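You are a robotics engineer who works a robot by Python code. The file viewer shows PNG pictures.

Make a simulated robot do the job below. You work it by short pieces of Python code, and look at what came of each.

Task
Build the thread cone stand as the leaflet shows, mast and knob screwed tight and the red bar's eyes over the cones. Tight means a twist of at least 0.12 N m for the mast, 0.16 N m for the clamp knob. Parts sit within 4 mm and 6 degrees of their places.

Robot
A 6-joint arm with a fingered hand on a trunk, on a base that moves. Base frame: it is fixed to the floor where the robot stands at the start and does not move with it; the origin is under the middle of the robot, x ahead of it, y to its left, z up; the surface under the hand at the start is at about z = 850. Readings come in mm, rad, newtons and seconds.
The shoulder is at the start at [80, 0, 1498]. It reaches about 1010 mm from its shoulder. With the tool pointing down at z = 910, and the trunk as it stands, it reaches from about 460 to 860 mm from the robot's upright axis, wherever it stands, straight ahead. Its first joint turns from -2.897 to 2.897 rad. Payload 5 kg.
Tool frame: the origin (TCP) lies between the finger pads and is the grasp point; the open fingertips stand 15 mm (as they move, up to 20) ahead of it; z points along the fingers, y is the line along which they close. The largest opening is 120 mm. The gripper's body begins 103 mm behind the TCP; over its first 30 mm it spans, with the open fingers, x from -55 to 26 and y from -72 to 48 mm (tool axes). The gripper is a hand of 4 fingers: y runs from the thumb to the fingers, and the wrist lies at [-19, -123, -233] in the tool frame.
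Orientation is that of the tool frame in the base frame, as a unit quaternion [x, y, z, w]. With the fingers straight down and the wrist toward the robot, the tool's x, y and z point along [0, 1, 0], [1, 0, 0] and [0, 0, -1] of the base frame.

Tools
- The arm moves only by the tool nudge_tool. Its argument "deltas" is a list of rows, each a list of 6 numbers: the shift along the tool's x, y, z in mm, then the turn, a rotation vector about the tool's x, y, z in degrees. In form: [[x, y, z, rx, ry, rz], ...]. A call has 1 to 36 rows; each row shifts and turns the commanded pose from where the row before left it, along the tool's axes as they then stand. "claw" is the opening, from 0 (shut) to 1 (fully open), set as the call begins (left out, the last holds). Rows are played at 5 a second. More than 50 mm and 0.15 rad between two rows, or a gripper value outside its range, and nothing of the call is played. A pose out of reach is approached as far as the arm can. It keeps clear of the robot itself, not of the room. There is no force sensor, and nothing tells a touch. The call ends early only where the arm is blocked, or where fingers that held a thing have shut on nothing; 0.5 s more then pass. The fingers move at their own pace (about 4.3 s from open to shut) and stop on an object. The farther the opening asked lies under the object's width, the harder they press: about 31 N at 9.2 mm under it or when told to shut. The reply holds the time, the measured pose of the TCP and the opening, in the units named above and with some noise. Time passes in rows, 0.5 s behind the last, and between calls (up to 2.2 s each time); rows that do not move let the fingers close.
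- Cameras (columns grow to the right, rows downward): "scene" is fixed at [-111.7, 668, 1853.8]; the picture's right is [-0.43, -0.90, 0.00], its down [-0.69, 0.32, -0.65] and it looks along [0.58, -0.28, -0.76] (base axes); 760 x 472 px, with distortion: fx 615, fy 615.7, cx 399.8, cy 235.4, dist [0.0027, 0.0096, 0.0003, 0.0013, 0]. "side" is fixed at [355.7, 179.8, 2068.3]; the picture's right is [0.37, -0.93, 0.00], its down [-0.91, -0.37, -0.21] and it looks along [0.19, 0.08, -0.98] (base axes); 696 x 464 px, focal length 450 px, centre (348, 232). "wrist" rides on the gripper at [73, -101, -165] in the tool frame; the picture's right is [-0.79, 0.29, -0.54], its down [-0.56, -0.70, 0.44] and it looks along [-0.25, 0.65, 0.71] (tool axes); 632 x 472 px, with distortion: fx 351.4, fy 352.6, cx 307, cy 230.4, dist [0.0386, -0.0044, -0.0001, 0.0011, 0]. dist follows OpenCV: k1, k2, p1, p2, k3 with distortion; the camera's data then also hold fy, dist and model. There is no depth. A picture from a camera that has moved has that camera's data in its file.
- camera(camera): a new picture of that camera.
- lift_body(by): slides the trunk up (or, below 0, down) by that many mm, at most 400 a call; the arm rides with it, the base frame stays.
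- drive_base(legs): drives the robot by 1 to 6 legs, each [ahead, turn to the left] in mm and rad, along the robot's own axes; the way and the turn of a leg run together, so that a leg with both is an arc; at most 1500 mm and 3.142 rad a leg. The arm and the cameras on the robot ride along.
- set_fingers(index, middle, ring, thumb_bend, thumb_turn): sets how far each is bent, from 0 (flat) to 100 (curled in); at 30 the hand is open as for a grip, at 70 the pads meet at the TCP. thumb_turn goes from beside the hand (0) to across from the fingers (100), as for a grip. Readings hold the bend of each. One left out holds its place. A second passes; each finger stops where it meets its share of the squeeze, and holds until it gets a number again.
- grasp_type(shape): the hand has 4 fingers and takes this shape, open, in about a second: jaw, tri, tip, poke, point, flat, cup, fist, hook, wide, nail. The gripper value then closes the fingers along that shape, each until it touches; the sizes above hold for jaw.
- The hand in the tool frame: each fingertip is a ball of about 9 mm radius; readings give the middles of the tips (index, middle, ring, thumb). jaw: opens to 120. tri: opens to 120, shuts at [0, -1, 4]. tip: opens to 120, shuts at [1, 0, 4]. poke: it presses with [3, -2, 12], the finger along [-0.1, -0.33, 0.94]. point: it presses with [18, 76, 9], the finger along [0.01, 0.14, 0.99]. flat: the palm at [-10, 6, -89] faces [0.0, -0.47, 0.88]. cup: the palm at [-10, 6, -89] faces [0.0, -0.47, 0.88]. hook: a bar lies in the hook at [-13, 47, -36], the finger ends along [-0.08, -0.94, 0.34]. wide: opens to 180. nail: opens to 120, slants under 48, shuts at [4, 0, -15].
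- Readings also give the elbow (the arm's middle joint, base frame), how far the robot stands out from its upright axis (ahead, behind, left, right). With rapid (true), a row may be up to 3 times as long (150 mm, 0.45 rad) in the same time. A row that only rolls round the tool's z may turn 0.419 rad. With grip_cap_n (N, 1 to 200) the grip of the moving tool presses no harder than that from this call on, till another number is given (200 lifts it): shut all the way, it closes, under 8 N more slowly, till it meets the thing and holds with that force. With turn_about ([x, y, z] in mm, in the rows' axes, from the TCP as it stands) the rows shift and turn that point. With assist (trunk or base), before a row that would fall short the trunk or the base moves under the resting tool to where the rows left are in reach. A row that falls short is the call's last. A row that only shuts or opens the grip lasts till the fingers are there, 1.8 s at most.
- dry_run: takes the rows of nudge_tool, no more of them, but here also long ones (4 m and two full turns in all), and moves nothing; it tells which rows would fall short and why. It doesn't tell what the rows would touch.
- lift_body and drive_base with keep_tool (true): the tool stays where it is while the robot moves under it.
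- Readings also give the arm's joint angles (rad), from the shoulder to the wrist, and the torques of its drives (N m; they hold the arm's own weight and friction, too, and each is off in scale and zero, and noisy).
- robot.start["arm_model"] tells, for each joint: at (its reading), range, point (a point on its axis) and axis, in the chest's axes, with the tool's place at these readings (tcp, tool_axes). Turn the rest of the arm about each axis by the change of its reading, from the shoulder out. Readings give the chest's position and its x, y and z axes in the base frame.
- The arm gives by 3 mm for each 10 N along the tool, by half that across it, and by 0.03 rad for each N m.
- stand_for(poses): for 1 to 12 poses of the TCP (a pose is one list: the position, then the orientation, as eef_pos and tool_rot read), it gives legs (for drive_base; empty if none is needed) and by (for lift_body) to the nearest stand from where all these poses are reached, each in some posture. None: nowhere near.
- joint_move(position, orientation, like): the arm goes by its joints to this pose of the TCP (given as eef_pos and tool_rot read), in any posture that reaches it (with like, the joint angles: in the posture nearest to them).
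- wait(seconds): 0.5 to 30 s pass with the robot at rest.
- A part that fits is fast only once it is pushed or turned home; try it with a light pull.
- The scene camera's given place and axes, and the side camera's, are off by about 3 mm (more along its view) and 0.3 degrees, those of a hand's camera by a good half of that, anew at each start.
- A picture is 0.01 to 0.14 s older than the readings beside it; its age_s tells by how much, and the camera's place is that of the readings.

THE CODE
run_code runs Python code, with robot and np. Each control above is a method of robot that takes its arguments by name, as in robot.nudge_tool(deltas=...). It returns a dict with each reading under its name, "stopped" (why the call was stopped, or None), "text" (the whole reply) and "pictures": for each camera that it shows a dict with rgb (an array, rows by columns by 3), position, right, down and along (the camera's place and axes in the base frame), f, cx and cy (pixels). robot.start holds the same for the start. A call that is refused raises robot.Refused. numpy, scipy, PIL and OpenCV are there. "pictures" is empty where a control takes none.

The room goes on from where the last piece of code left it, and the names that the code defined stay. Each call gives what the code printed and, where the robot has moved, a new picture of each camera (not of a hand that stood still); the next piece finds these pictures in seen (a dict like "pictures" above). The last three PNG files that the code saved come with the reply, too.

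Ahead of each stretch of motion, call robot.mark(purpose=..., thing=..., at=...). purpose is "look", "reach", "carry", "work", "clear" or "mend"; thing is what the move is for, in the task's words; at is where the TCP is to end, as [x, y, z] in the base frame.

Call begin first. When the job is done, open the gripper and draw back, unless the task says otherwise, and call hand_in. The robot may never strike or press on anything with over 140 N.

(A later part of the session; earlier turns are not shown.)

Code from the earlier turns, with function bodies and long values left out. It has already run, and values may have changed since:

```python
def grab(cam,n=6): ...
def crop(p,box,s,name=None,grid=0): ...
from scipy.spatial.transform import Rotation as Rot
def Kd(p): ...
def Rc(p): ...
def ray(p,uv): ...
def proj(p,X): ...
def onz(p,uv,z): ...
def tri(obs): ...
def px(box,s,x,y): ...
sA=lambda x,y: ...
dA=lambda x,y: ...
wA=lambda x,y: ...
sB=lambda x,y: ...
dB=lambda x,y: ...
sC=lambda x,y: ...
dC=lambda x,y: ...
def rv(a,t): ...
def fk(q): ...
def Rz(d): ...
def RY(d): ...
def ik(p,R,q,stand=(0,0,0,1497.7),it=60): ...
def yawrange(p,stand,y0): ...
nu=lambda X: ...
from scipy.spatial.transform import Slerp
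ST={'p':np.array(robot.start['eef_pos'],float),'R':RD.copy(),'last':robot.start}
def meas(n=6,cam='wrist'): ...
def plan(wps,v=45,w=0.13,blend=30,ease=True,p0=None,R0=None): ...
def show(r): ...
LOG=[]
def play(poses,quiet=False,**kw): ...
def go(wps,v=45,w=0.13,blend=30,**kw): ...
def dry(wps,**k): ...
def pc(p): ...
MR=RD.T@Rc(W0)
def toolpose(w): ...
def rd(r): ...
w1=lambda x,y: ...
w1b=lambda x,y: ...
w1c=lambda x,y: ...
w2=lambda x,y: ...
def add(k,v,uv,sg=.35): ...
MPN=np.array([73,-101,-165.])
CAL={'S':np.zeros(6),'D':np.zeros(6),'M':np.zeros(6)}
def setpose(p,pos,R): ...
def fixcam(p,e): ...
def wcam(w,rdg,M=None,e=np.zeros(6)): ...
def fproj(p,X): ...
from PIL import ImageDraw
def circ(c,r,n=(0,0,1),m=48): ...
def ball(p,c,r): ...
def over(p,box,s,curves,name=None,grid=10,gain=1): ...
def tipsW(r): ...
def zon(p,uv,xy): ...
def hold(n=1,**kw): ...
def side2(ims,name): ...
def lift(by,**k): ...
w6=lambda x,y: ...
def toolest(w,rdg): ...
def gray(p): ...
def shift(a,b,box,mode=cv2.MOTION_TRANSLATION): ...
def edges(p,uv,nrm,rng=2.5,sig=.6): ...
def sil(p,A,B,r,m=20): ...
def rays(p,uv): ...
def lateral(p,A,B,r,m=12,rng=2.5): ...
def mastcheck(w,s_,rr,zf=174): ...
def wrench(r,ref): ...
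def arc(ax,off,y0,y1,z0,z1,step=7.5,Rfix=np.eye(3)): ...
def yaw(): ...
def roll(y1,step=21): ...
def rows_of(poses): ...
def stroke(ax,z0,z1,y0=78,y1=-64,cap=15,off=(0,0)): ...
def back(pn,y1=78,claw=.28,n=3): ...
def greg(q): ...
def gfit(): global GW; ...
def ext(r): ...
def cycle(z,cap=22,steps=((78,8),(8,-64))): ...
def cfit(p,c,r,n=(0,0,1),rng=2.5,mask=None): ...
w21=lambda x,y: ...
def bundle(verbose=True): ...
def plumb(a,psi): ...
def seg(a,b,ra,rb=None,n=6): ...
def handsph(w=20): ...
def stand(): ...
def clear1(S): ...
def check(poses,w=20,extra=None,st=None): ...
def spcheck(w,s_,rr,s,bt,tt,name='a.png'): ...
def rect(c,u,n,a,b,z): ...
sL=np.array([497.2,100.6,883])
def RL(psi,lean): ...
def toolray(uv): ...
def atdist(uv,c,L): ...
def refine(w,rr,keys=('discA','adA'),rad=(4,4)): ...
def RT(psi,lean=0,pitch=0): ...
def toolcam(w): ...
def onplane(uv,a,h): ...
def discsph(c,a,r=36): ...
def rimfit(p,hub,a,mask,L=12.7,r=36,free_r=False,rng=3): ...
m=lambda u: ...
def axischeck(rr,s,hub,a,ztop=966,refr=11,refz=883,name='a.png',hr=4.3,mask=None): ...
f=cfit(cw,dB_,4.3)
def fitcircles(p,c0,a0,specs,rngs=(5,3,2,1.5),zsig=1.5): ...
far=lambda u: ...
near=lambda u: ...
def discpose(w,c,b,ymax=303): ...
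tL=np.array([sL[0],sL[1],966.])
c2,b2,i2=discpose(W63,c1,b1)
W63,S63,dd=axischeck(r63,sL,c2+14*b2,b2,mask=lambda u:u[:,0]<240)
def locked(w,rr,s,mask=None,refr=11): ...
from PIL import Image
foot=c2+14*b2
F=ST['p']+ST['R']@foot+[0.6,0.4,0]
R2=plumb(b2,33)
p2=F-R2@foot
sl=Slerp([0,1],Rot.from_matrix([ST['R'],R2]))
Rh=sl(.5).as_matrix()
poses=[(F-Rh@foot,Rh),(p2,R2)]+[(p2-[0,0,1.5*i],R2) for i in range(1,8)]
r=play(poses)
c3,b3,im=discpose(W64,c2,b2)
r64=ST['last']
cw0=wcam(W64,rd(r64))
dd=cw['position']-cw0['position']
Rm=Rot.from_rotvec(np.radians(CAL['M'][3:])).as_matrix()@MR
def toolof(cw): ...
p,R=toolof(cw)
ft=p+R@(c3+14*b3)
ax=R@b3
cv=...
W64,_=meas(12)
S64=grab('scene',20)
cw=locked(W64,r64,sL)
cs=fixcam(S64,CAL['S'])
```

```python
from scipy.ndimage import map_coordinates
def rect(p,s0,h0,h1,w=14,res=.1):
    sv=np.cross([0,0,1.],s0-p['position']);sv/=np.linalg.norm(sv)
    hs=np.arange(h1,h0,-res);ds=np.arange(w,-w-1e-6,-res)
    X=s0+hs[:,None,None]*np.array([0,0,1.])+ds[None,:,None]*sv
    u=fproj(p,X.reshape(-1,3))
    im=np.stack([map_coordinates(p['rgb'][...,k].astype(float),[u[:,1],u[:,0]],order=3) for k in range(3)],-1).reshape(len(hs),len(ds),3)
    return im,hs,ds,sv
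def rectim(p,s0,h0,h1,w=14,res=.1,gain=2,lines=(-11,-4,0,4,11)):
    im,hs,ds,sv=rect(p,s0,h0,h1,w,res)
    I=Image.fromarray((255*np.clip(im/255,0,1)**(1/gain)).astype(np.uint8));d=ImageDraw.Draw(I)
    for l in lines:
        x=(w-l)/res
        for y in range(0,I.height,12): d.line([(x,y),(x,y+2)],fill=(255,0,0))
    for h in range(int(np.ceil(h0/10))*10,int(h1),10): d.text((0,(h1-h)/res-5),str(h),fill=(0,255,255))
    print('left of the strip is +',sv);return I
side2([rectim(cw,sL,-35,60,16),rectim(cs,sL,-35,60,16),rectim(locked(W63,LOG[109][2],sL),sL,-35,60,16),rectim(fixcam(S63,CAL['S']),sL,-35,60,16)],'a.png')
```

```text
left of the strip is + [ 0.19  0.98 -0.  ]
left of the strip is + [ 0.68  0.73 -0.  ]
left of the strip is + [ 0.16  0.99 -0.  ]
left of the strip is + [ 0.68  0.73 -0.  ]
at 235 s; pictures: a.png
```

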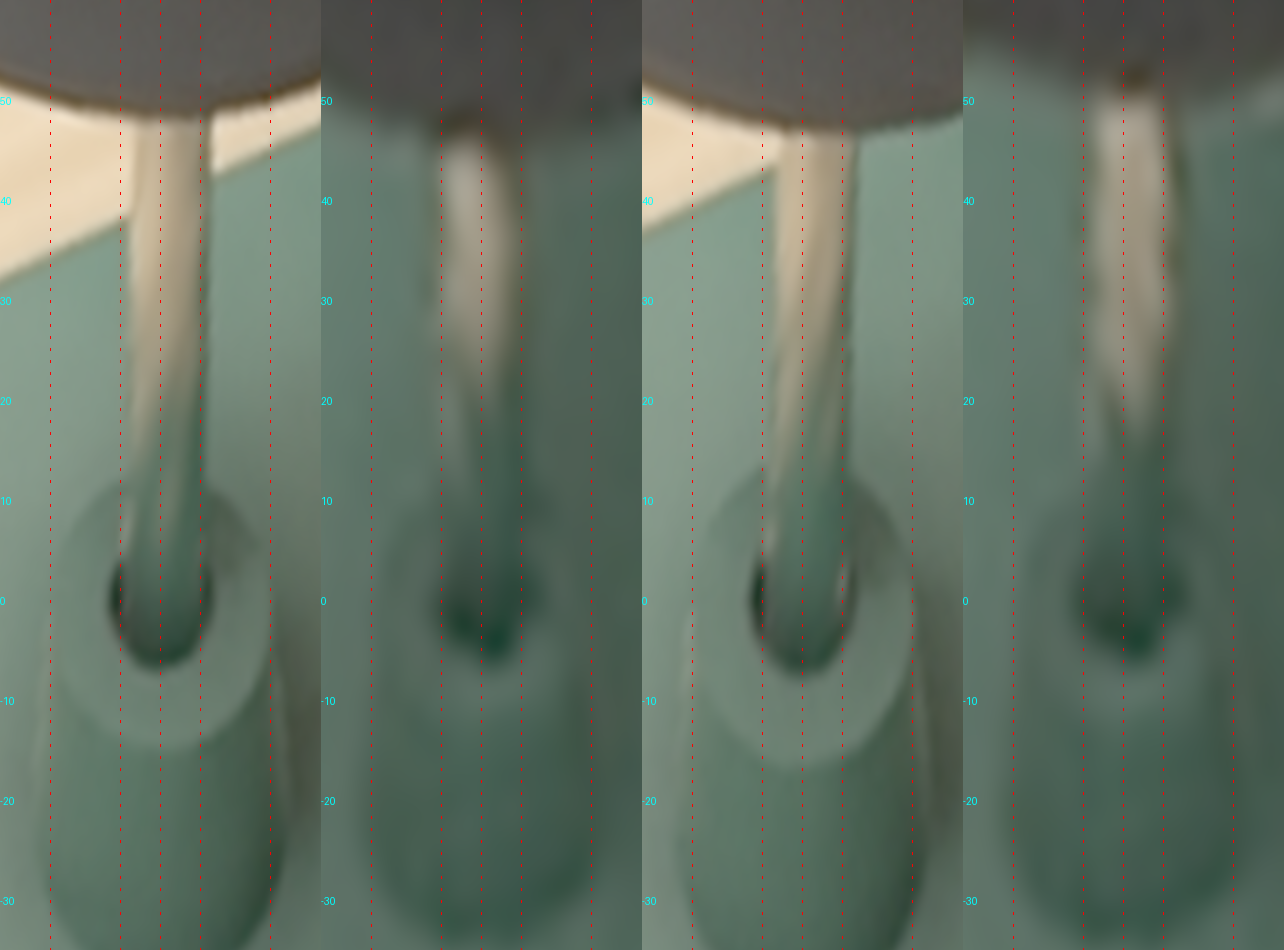

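```python
p0=ST['p'].copy();R0=ST['R'].copy()
bm=(b2+b3)/2;R3=plumb(bm,33);footm=(c2+c3)/2+14*bm
F=p0+R0@footm
sl=Slerp([0,1],Rot.from_matrix([R0,R3]))
seq=[((0,0,3.5),.3),((0,0,7),.7),((.5,-.9,7),1),((1.0,-1.8,7),1),((1.4,-2.6,6.5),1)]
poses=[(F+d-sl(t).as_matrix()@footm,sl(t).as_matrix()) for d,t in seq]
r=play(poses);print(ext(r))
W65,_=meas(8);S65=grab('scene',16)
c4,b4,im=discpose(W65,c3,bm)
cw=locked(W65,r,sL);cs=fixcam(S65,CAL['S']);p,R=toolof(cw);print('foot',p+R@(c4+14*b4)-sL,'axis',R@b4)
side2([im,rectim(cw,sL,-35,60,16),rectim(cs,sL,-35,60,16)],'a.png')
```

```text
t 235.9 stop None pos [492.5, 97.3, 988.7] err [-0.72 -0.51  1.11] rerr [ 0.33 -0.39  0.42] w 10.2
  tips [[12.9, 14.4, 4.7], [-11.1, 14.9, 4.4], [-33.5, -4.7, -77.6], [-0.3, -13.8, 2.4]] bend [66.0, 66.0, 100.0, 67.0, 100.0]
  q [-0.201, -0.178, 0.0, 2.339, 0.056, -1.361, -0.466] tq [0.84, 4.98, 0.59, 7.74, 0.3, 0.47, 0.23] chest [-1.2, 0.6, 1453.3] elbow [48.9, -6.6, 1045.8]
[ 1.19  1.56  5.35 -0.06  0.01 -0.09]
[-0.74  4.49  6.86] [0.281, -0.095, 0.955] 0.19334790556241427
foot [ 2.19 -2.25 85.86] axis [ 0.01  0.01 -1.  ]
left of the strip is + [ 0.17  0.99 -0.  ]
left of the strip is + [ 0.68  0.73 -0.  ]
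at 236 s; pictures: scene, wrist, side, a.png
```

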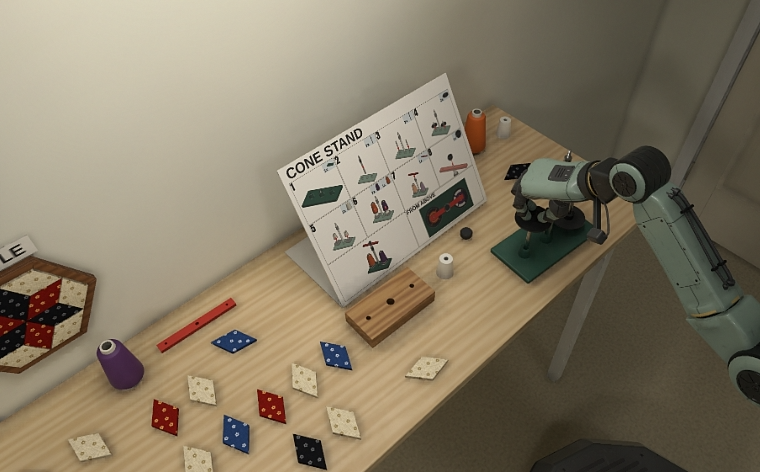

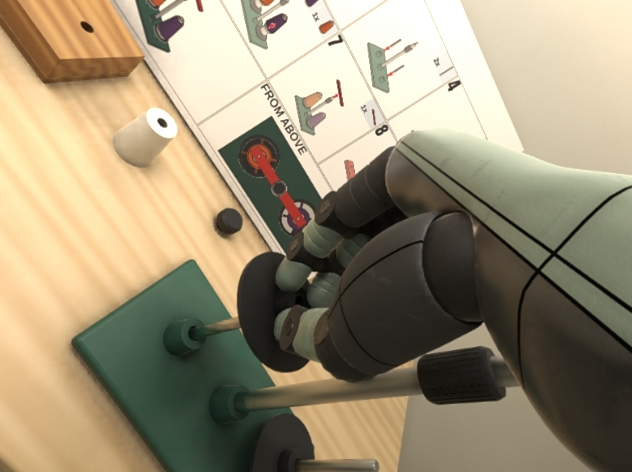

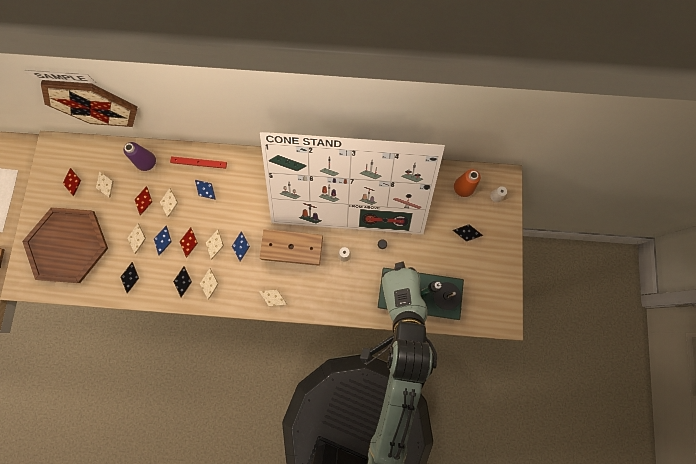

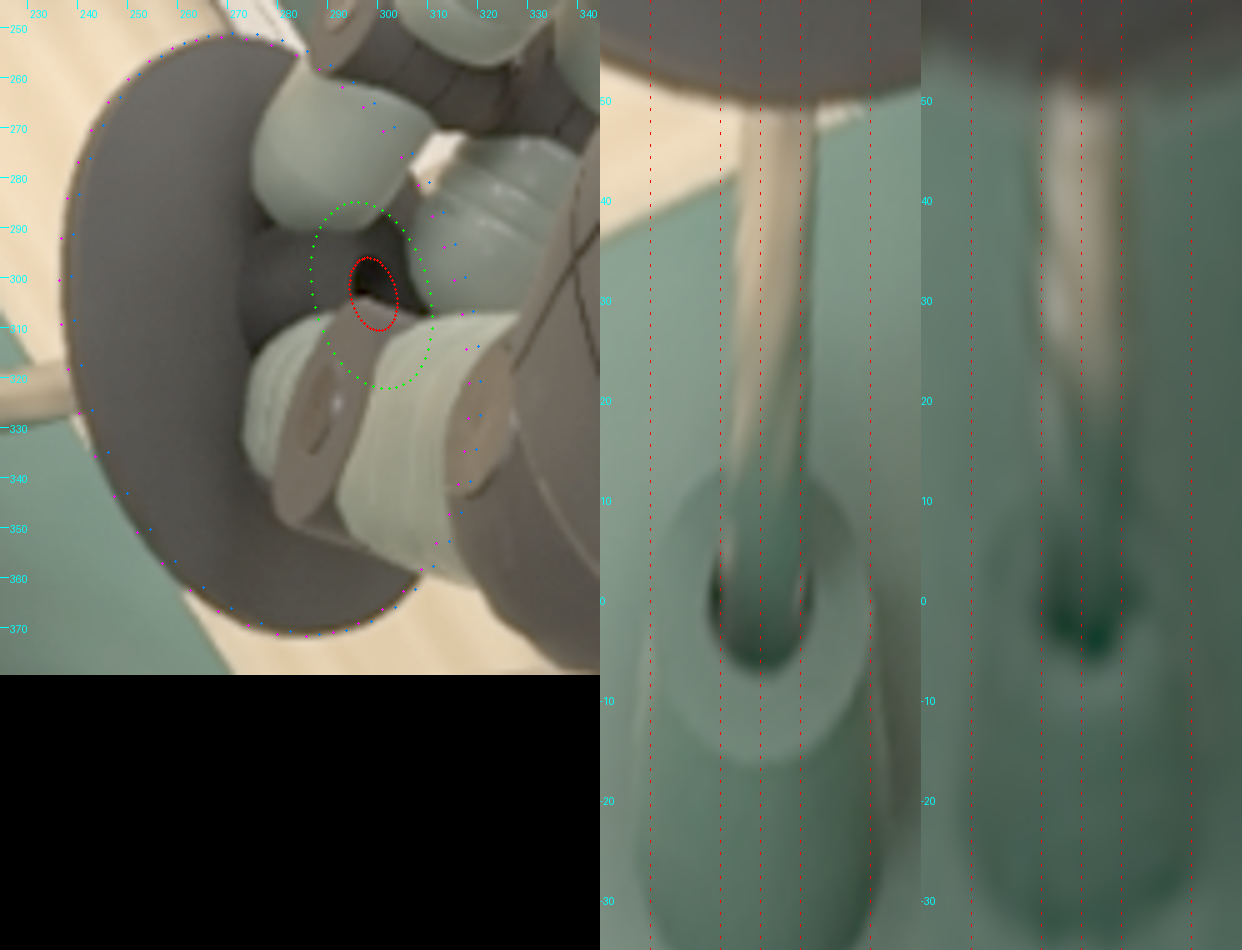

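```python
p0=ST['p'].copy();R0=ST['R'].copy()
r=play([(p0+d,R0) for d in ((0,0,2.5),(0,0,4.5),(.8,-.7,5),(1.6,-1.5,5))]);print(ext(r))
W66,_=meas(8);S66=grab('scene',20)
c4,b4,im=discpose(W66,c4,b4)
cw=locked(W66,r,sL);cs=fixcam(S66,CAL['S']);p,R=toolof(cw);ft=p+R@(c4+14*b4);print('foot',ft-sL,'axis',R@b4)
s,a,b=lateral(cw,sL+[0,0,8],sL+[0,-1,48],4,m=10);print(s,a,b,(a+b)/2,(ft-sL)@s)
cv=[circ(sL,11),circ(ft,36,R@b4,90),circ(ft,4.3,R@b4)]
side2([over(cs,(500,195,575,265),12,cv,gain=2.2),rectim(cw,sL,-35,60,16),rectim(cs,sL,-35,60,16)],'a.png')
```

```text
t 237.1 stop None pos [494.2, 94.6, 991.0] err [-0.62 -1.71 -1.59] rerr [ 0.15 -0.03  0.26] w 10.1
  tips [[12.9, 14.4, 4.7], [-10.6, 15.5, 4.5], [-33.5, -4.7, -77.6], [-0.3, -13.8, 2.4]] bend [66.0, 66.0, 100.0, 67.0, 100.0]
  q [-0.19, -0.168, 0.0, 2.342, 0.063, -1.381, -0.475] tq [-0.3, 8.5, 0.7, 10.42, 0.53, 1.66, 0.34] chest [-0.0, 0.2, 1454.0] elbow [51.9, -4.6, 1044.2]
[-0.02 -0.36 -0.53  0.09  0.    0.1 ]
[-0.54  4.4   7.28] [0.329, -0.136, 0.935] 0.21589297889812561
foot [ 2.83 -5.32 87.69] axis [-0.06  0.03 -1.  ]
[0.19 0.98 0.02] [3.64 3.43 2.74 3.3  3.03  nan 3.39 3.46 4.93 3.15] [-4.14   nan -4.41 -4.48 -4.54 -4.54 -4.66 -3.21 -3.48 -4.9 ] [-0.25   nan -0.84 -0.59 -0.75   nan -0.64  0.13  0.73 -0.88] -2.534217650861783
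left of the strip is + [ 0.16  0.99 -0.  ]
left of the strip is + [ 0.68  0.73 -0.  ]
at 237 s; pictures: scene, wrist, side, a.png
```

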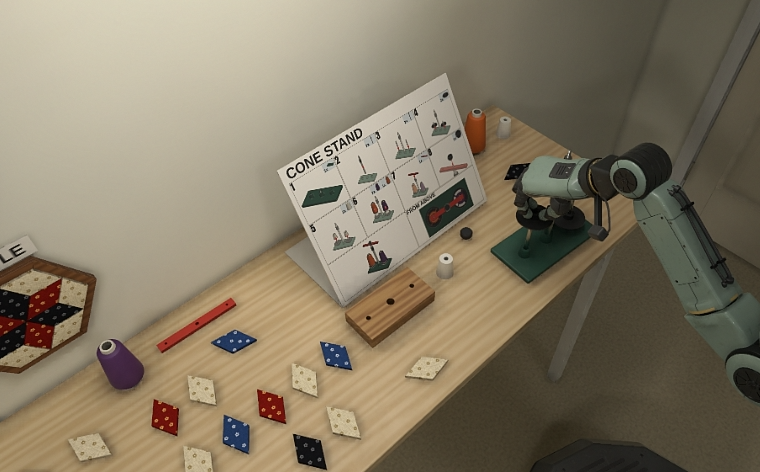

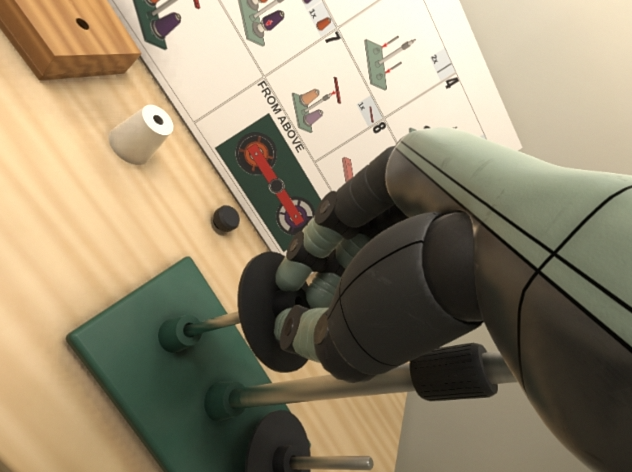

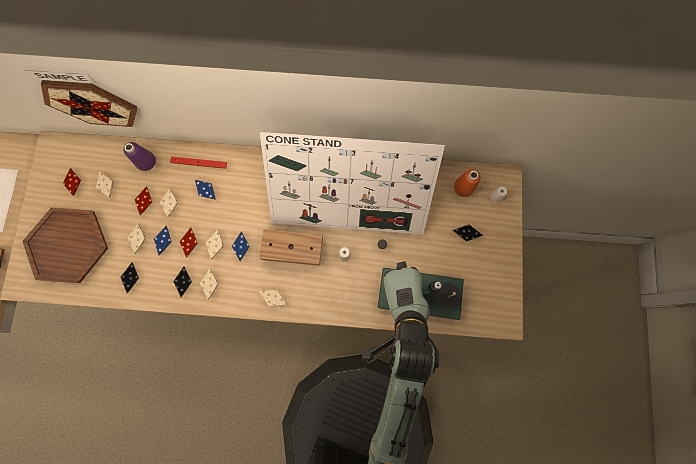

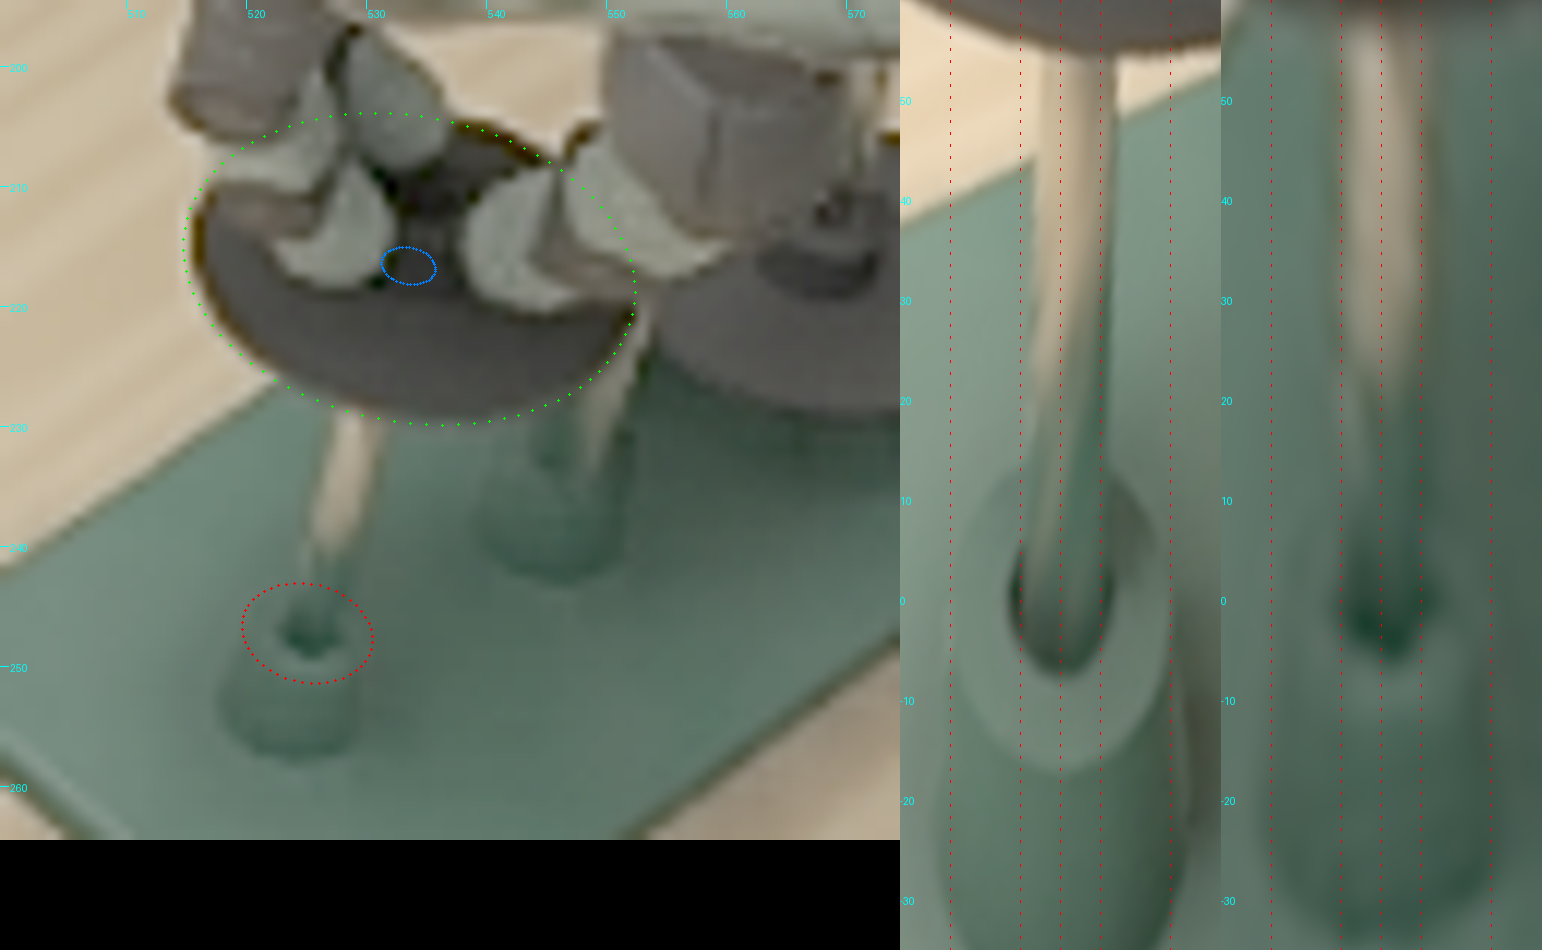

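```python
import re
names=[k for k,v in globals().items() if isinstance(v,dict) and 'rgb' in v]
print(names[-45:])
ims=[]
for k in [n for n in names if re.match(r'S(5[3-9]|6[0-6])$',n)]:
    I=rectim(fixcam(globals()[k],CAL['S']),sL,-35,100,14,res=.15);ImageDraw.Draw(I).text((60,0),k,fill=(255,255,0));ims.append(I)
side2(ims,'a.png')
```

```text
['S42', 'W43', 'S43', 'W44', 'S44', 'W45', 'S45', 'W46', 'S46', 'W47', 'S47', 'W48', 'S48', 'W49', 'S49', 'W50', 'W51', 'S51', 'tc', 'W52', 'S52', 'W53', 'S53', 'W54', 'S54', 'W55', 'S55', 'W56', 'S56', 'D56', 'W57', 'W58', 'W59', 'W60', 'W61', 'W63', 'S63', 'W', 'W64', 'S64', 'cw0', 'W65', 'S65', 'W66', 'S66']
left of the strip is + [ 0.68  0.73 -0.  ]
left of the strip is + [ 0.68  0.73 -0.  ]
left of the strip is + [ 0.68  0.73 -0.  ]
left of the strip is + [ 0.68  0.73 -0.  ]
left of the strip is + [ 0.68  0.73 -0.  ]
left of the strip is + [ 0.68  0.73 -0.  ]
left of the strip is + [ 0.68  0.73 -0.  ]
left of the strip is + [ 0.68  0.73 -0.  ]
at 237 s; pictures: a.png
```

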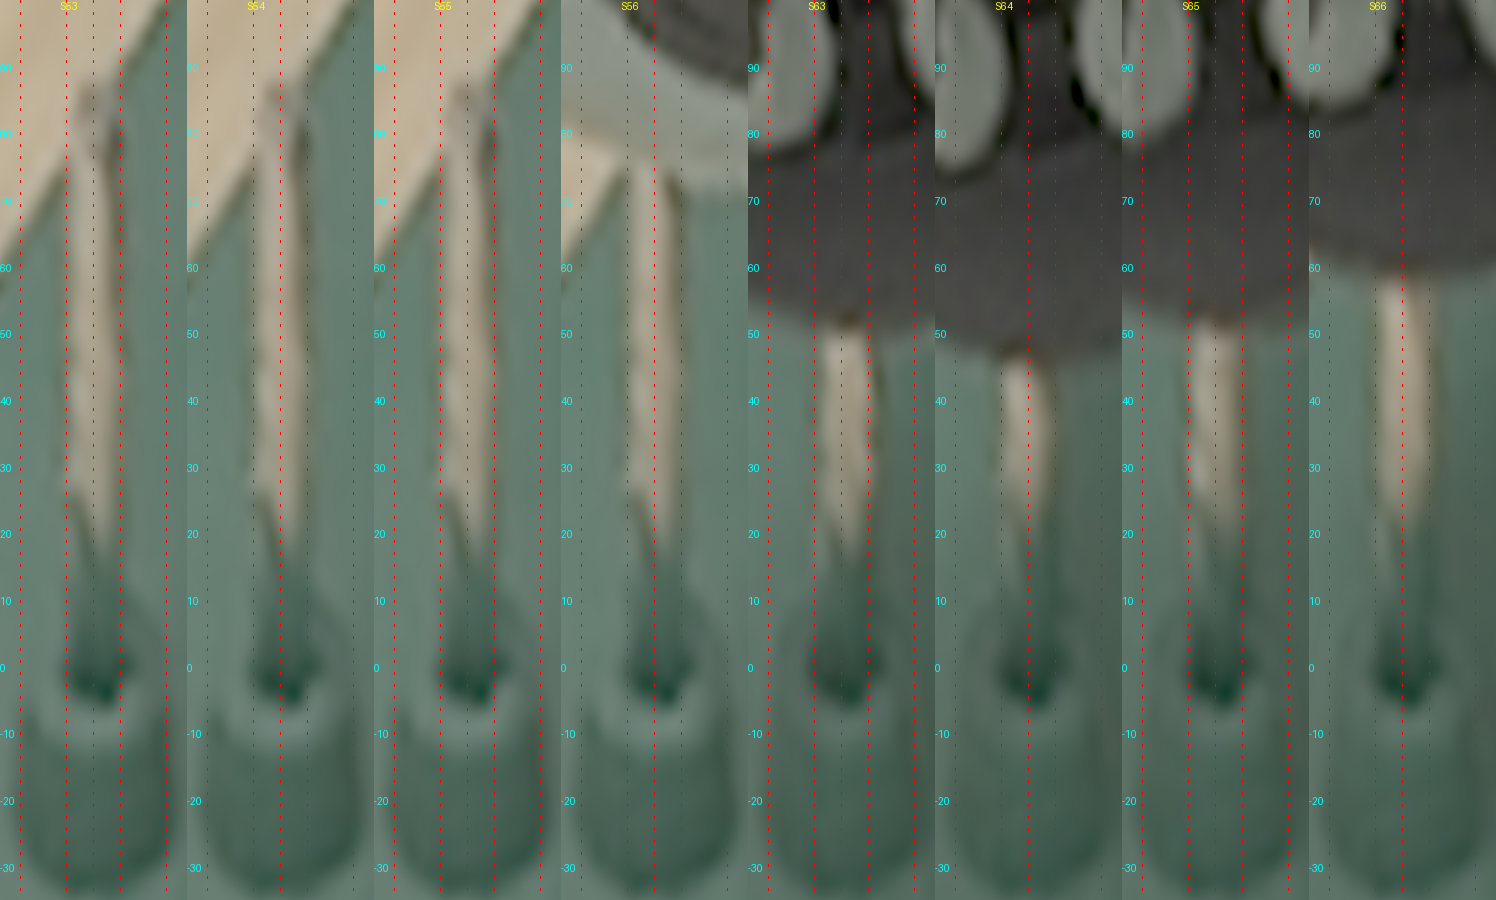

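```python
def rd_of(w):
    best=None
    for i,(p_,R_,r_) in enumerate(LOG):
        p,R=rd(r_);d=np.linalg.norm(p+R@MPN-w['position'])
        if best is None or d<best[0]:best=(d,i)
    return LOG[best[1]][2],best
ims=[]
for k in ['W52','W53','W54','W55','W56','W57','W58','W59','W60','W61']:
    w=globals()[k];rr,b=rd_of(w);c=wcam(w,rd(rr));u=fproj(c,np.array([sL,tL]))
    ok=(u>0).all() and (u[:,0]<632).all() and (u[:,1]<472).all() and (sL-c['position'])@c['along']>0
    print(k,b,u.ravel(),ok,c['position'])
    if ok:
        I=rectim(c,sL,-35,100,16,res=.125);ImageDraw.Draw(I).text((60,0),k,fill=(255,255,0));ims.append(I)
if ims: side2(ims,'a.png')
```

```text
W52 (np.float64(1.0150175157138468), 98) [131.57 241.45 155.4  193.34] True [ 398.53  -53.26 1207.13]
left of the strip is + [-0.84  0.54  0.  ]
W53 (np.float64(1.6448125020305366), 99) [151.52 207.39 183.56 142.67] True [ 396.61  -53.67 1145.1 ]
left of the strip is + [-0.84  0.55  0.  ]
W54 (np.float64(2.7938597920687642), 100) [153.43 201.95 187.12 133.88] True [ 397.79  -51.98 1135.47]
left of the strip is + [-0.84  0.55  0.  ]
W55 (np.float64(1.1549000996463827), 102) [183.46 140.47 236.27  32.35] True [ 396.62  -53.33 1060.08]
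left of the strip is + [-0.84  0.55  0.  ]
W56 (np.float64(2.939643680733121), 104) [ 370.58 1218.4   483.35 1261.6 ] False [ 479.09  637.11 1225.08]
W57 (np.float64(4.149226907045481), 108) [   -353.75   -1774.33  -53318.07 -112672.3 ] False [ 477.85  636.67 1029.06]
W58 (np.float64(2.579904576416944), 107) [  -1390.88   -4528.4  -169167.3  -336327.03] False [ 478.43  635.76 1012.21]
W59 (np.float64(1.1637316239118902), 107) [  -1407.34   -4566.98 -169748.66 -336963.74] False [ 478.25  635.75 1012.03]
W60 (np.float64(3.1644641788571715), 108) [   -327.88   -1702.08  -51714.77 -109569.25] False [ 478.04  636.8  1029.22]
W61 (np.float64(3.1965202854797945), 108) [   -327.9    -1702.75  -51735.27 -109641.14] False [ 478.05  636.8  1029.23]
at 237 s; pictures: a.png
```

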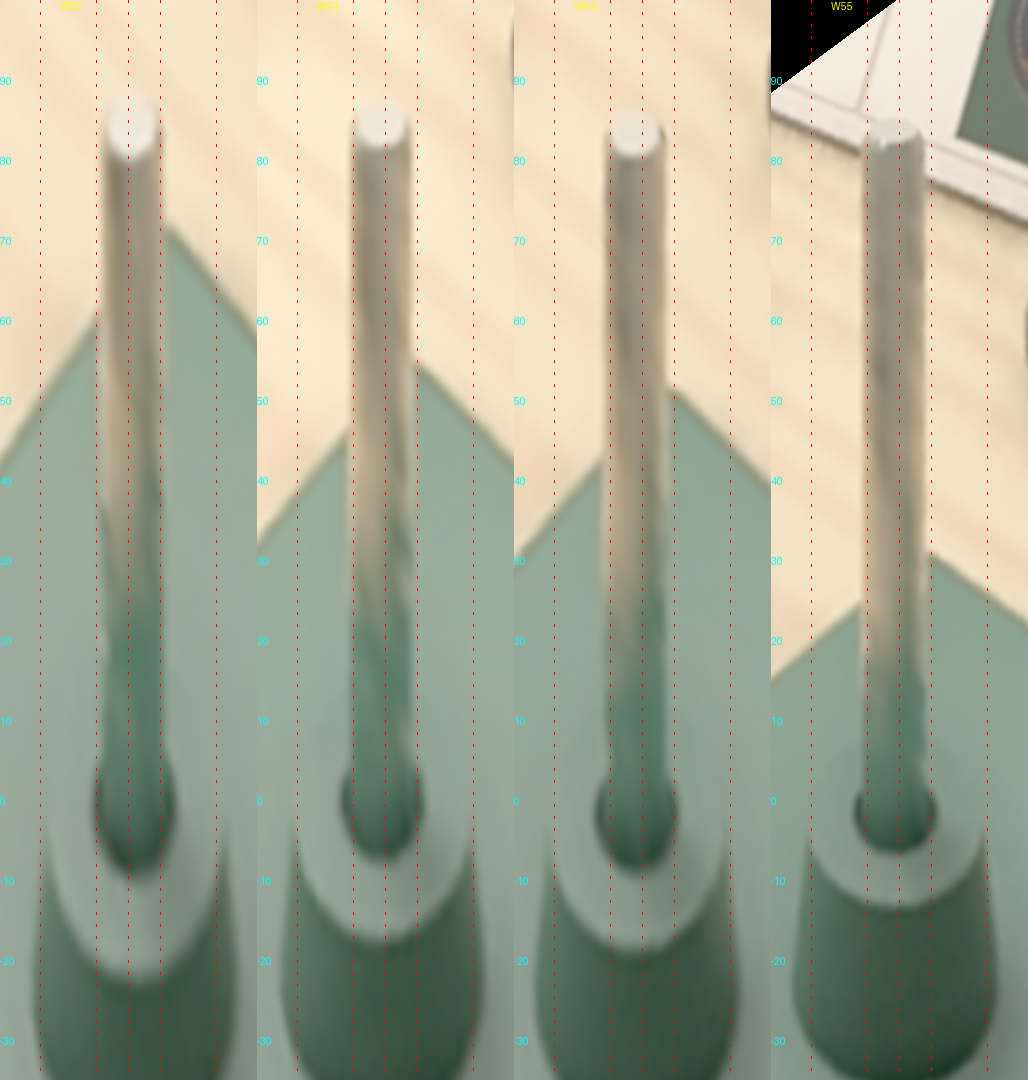

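```python
p0=ST['p'].copy();R0=ST['R'].copy()
r=play([(p0+d,R0) for d in ((.2,1.0,0),(.3,1.9,-.5))]);print(ext(r))
W67,_=meas(8);S67=grab('scene',20)
c4,b4,im=discpose(W67,c4,b4)
cw=locked(W67,r,sL);cs=fixcam(S67,CAL['S']);p,R=toolof(cw);ft=p+R@(c4+14*b4);print('foot',ft-sL,'axis',R@b4)
cv=[circ(sL,11),circ(ft,36,R@b4,90),circ(ft,4.3,R@b4)]
side2([over(cs,(500,195,575,265),12,cv,gain=2.2),rectim(cw,sL,-35,60,16),rectim(cs,sL,-35,60,16)],'a.png')
```

```text
t 237.7 stop None pos [494.5, 95.3, 990.9] err [-0.62 -2.91 -1.19] rerr [ 0.15 -0.03  0.26] w 8.4
  tips [[12.9, 14.4, 4.7], [-10.6, 15.5, 4.5], [-33.5, -4.7, -77.6], [-0.7, -13.1, 3.7]] bend [66.0, 66.0, 100.0, 68.0, 100.0]
  q [-0.195, -0.166, 0.0, 2.339, 0.059, -1.381, -0.469] tq [-0.33, 8.43, 0.65, 10.12, 0.46, 1.65, 0.36] chest [-0.0, 0.2, 1454.0] elbow [50.8, -8.4, 1045.3]
[-0.46 -0.44  0.21  0.1   0.01  0.15]
[-1.11  4.82  7.68] [0.34, -0.135, 0.931] 0.18709738922549798
foot [ 4.23 -4.31 87.41] axis [-0.06  0.04 -1.  ]
left of the strip is + [ 0.16  0.99 -0.  ]
left of the strip is + [ 0.68  0.73 -0.  ]
at 238 s; pictures: scene, wrist, side, a.png
```

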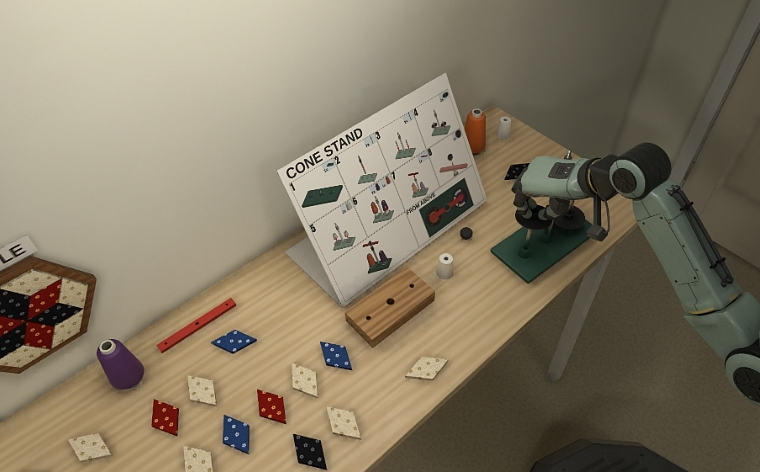

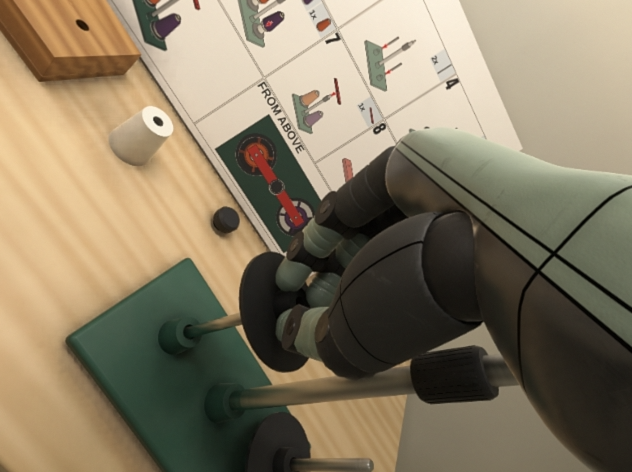

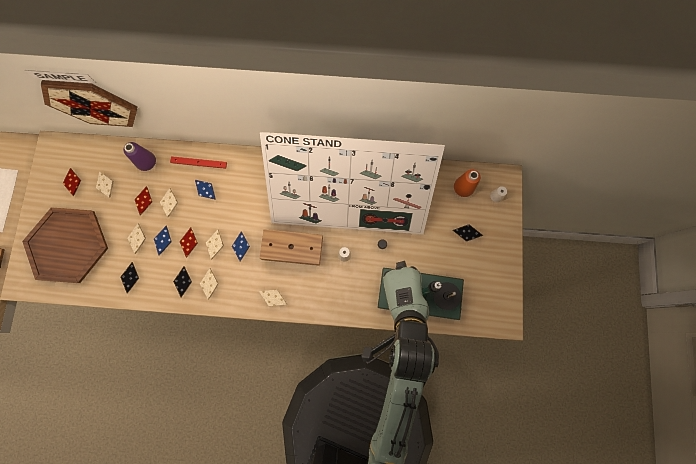

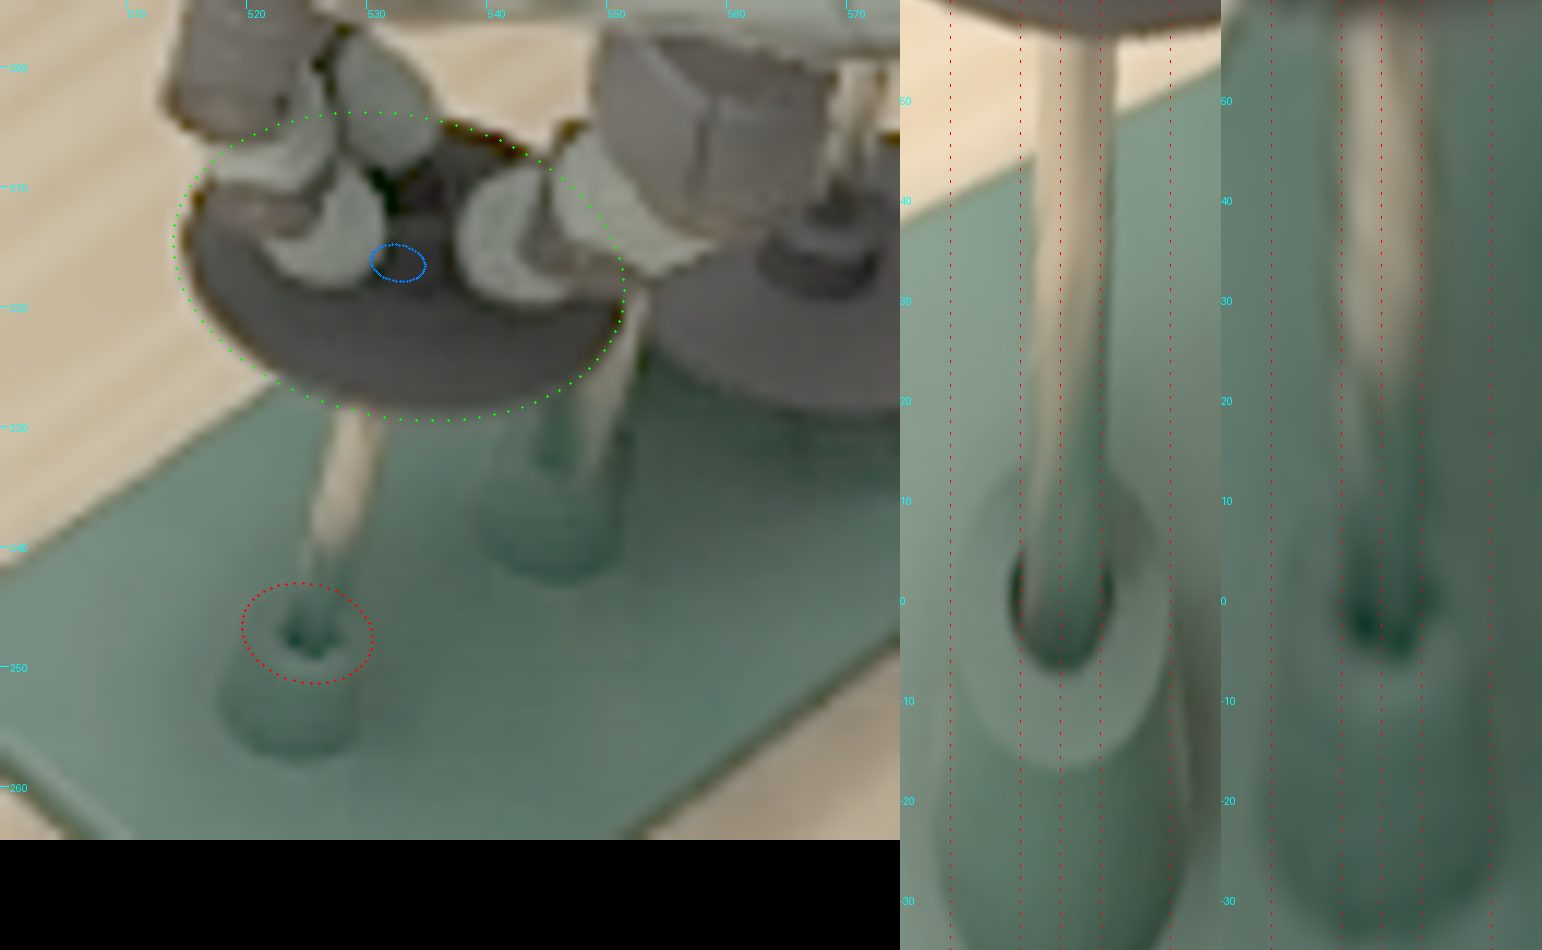

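```python
p0=ST['p'].copy();R0=ST['R'].copy()
r=play([(p0+d,R0) for d in ((-.3,.4,-.8),(-.4,.4,-2),(-.4,.4,-3.5),(-.4,.4,-5),(-.4,.4,-6.5))]);print(ext(r))
W68,_=meas(8);S68=grab('scene',12)
c4,b4,im=discpose(W68,c4,b4)
cw=locked(W68,r,sL);cs=fixcam(S68,CAL['S']);p,R=toolof(cw);ft=p+R@(c4+14*b4);print('foot',ft-sL,'axis',R@b4)
side2([im,rectim(cw,sL,-35,60,16),rectim(cs,sL,-35,60,16)],'a.png')
```

```text
t 239.0 stop None pos [495.2, 97.0, 988.5] err [ 0.48 -1.61  2.91] rerr [ 0.24 -0.36  0.25] w 10.3
  tips [[12.9, 14.4, 4.7], [-10.7, 14.6, 4.2], [-33.5, -4.7, -77.6], [-0.7, -13.1, 3.7]] bend [66.0, 66.0, 100.0, 67.0, 100.0]
  q [-0.197, -0.173, 0.0, 2.332, 0.059, -1.361, -0.468] tq [-0.36, 4.68, 0.71, 6.35, 0.36, 0.31, 0.33] chest [0.7, 0.5, 1453.9] elbow [46.5, -3.8, 1046.3]
[-0.21 -0.34  8.53  0.11  0.    0.13]
[-1.3   4.75  7.24] [0.325, -0.14, 0.935] 0.16654959976556016
foot [ 3.6  -2.81 85.5 ] axis [-0.05  0.02 -1.  ]
left of the strip is + [ 0.17  0.99 -0.  ]
left of the strip is + [ 0.68  0.73 -0.  ]
at 240 s; pictures: scene, wrist, side, a.png
```

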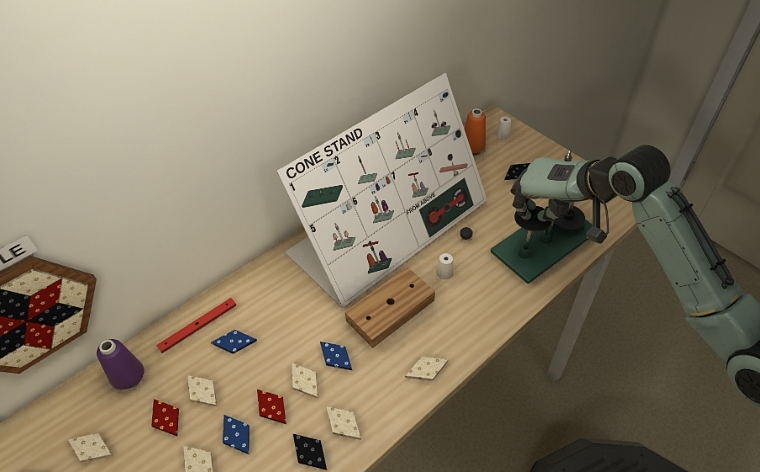

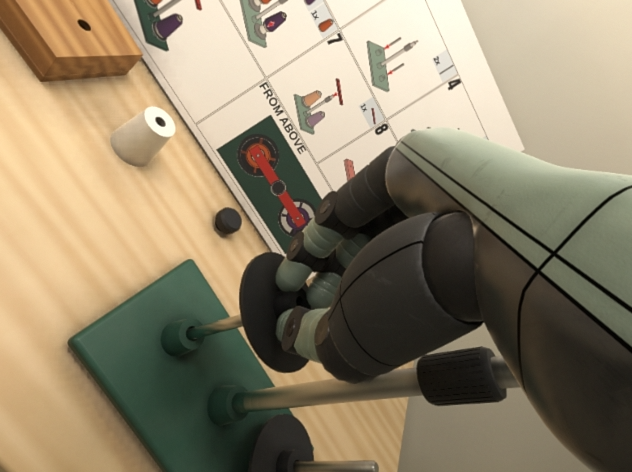

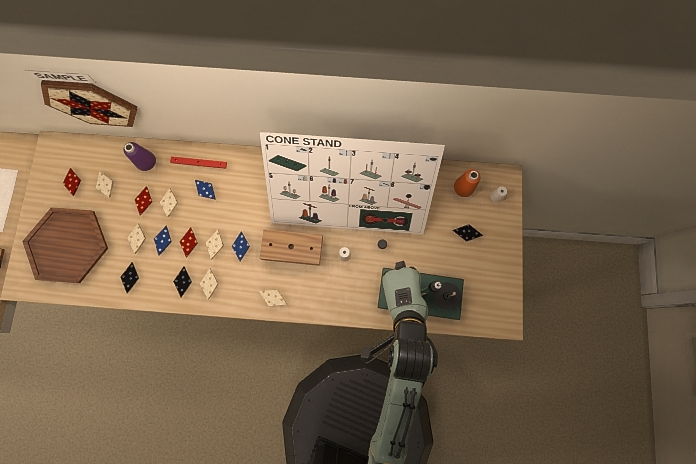

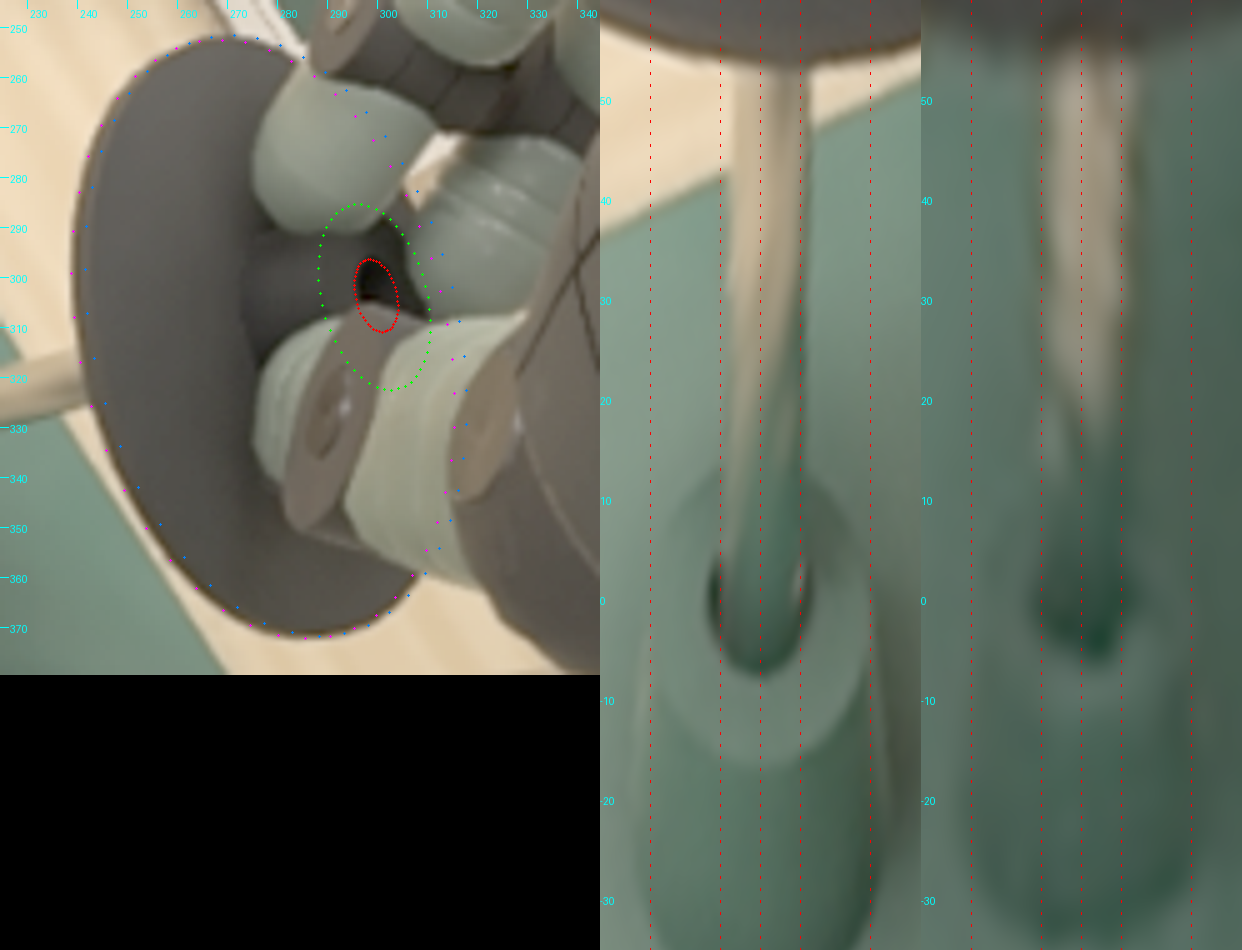

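```python
p0=ST['p'].copy();R0=ST['R'].copy()
e=np.array([-.985,.12,0])
r=play([(p0+e*a+[0,0,z],R0) for a,z in ((.3,2),(1.2,3.2),(2.1,3.2),(3.0,3.0),(3.6,2.5))]);print(ext(r))
W69,_=meas(8);S69=grab('scene',30)
c4,b4,im=discpose(W69,c4,b4)
cw=locked(W69,r,sL);cs=fixcam(S69,CAL['S']);p,R=toolof(cw);ft=p+R@(c4+14*b4);print('foot',ft-sL,'axis',R@b4)
side2([im,rectim(cw,sL,-35,60,16),rectim(cs,sL,-35,60,16)],'a.png')
```

```text
t 240.9 stop None pos [490.1, 97.1, 988.6] err [-1.08 -1.94  0.51] rerr [ 0.21 -0.21  0.13] w 10.4
  tips [[12.9, 14.4, 4.7], [-10.7, 14.6, 4.2], [-33.5, -4.7, -77.6], [-0.7, -13.1, 3.7]] bend [66.0, 66.0, 100.0, 67.0, 100.0]
  q [-0.204, -0.182, 0.0, 2.342, 0.052, -1.365, -0.463] tq [-0.12, 5.68, 0.58, 8.49, 0.54, 1.07, 0.32] chest [1.2, 0.5, 1453.9] elbow [46.4, -4.6, 1046.7]
[ 0.2  -0.27  4.21  0.01  0.12  0.04]
[-1.07  4.5   7.18] [0.329, -0.129, 0.936] 0.1420988242670155
foot [-0.62 -2.34 85.55] axis [-0.05  0.03 -1.  ]
left of the strip is + [ 0.17  0.99 -0.  ]
left of the strip is + [ 0.68  0.73 -0.  ]
at 241 s; pictures: scene, wrist, side, a.png
```

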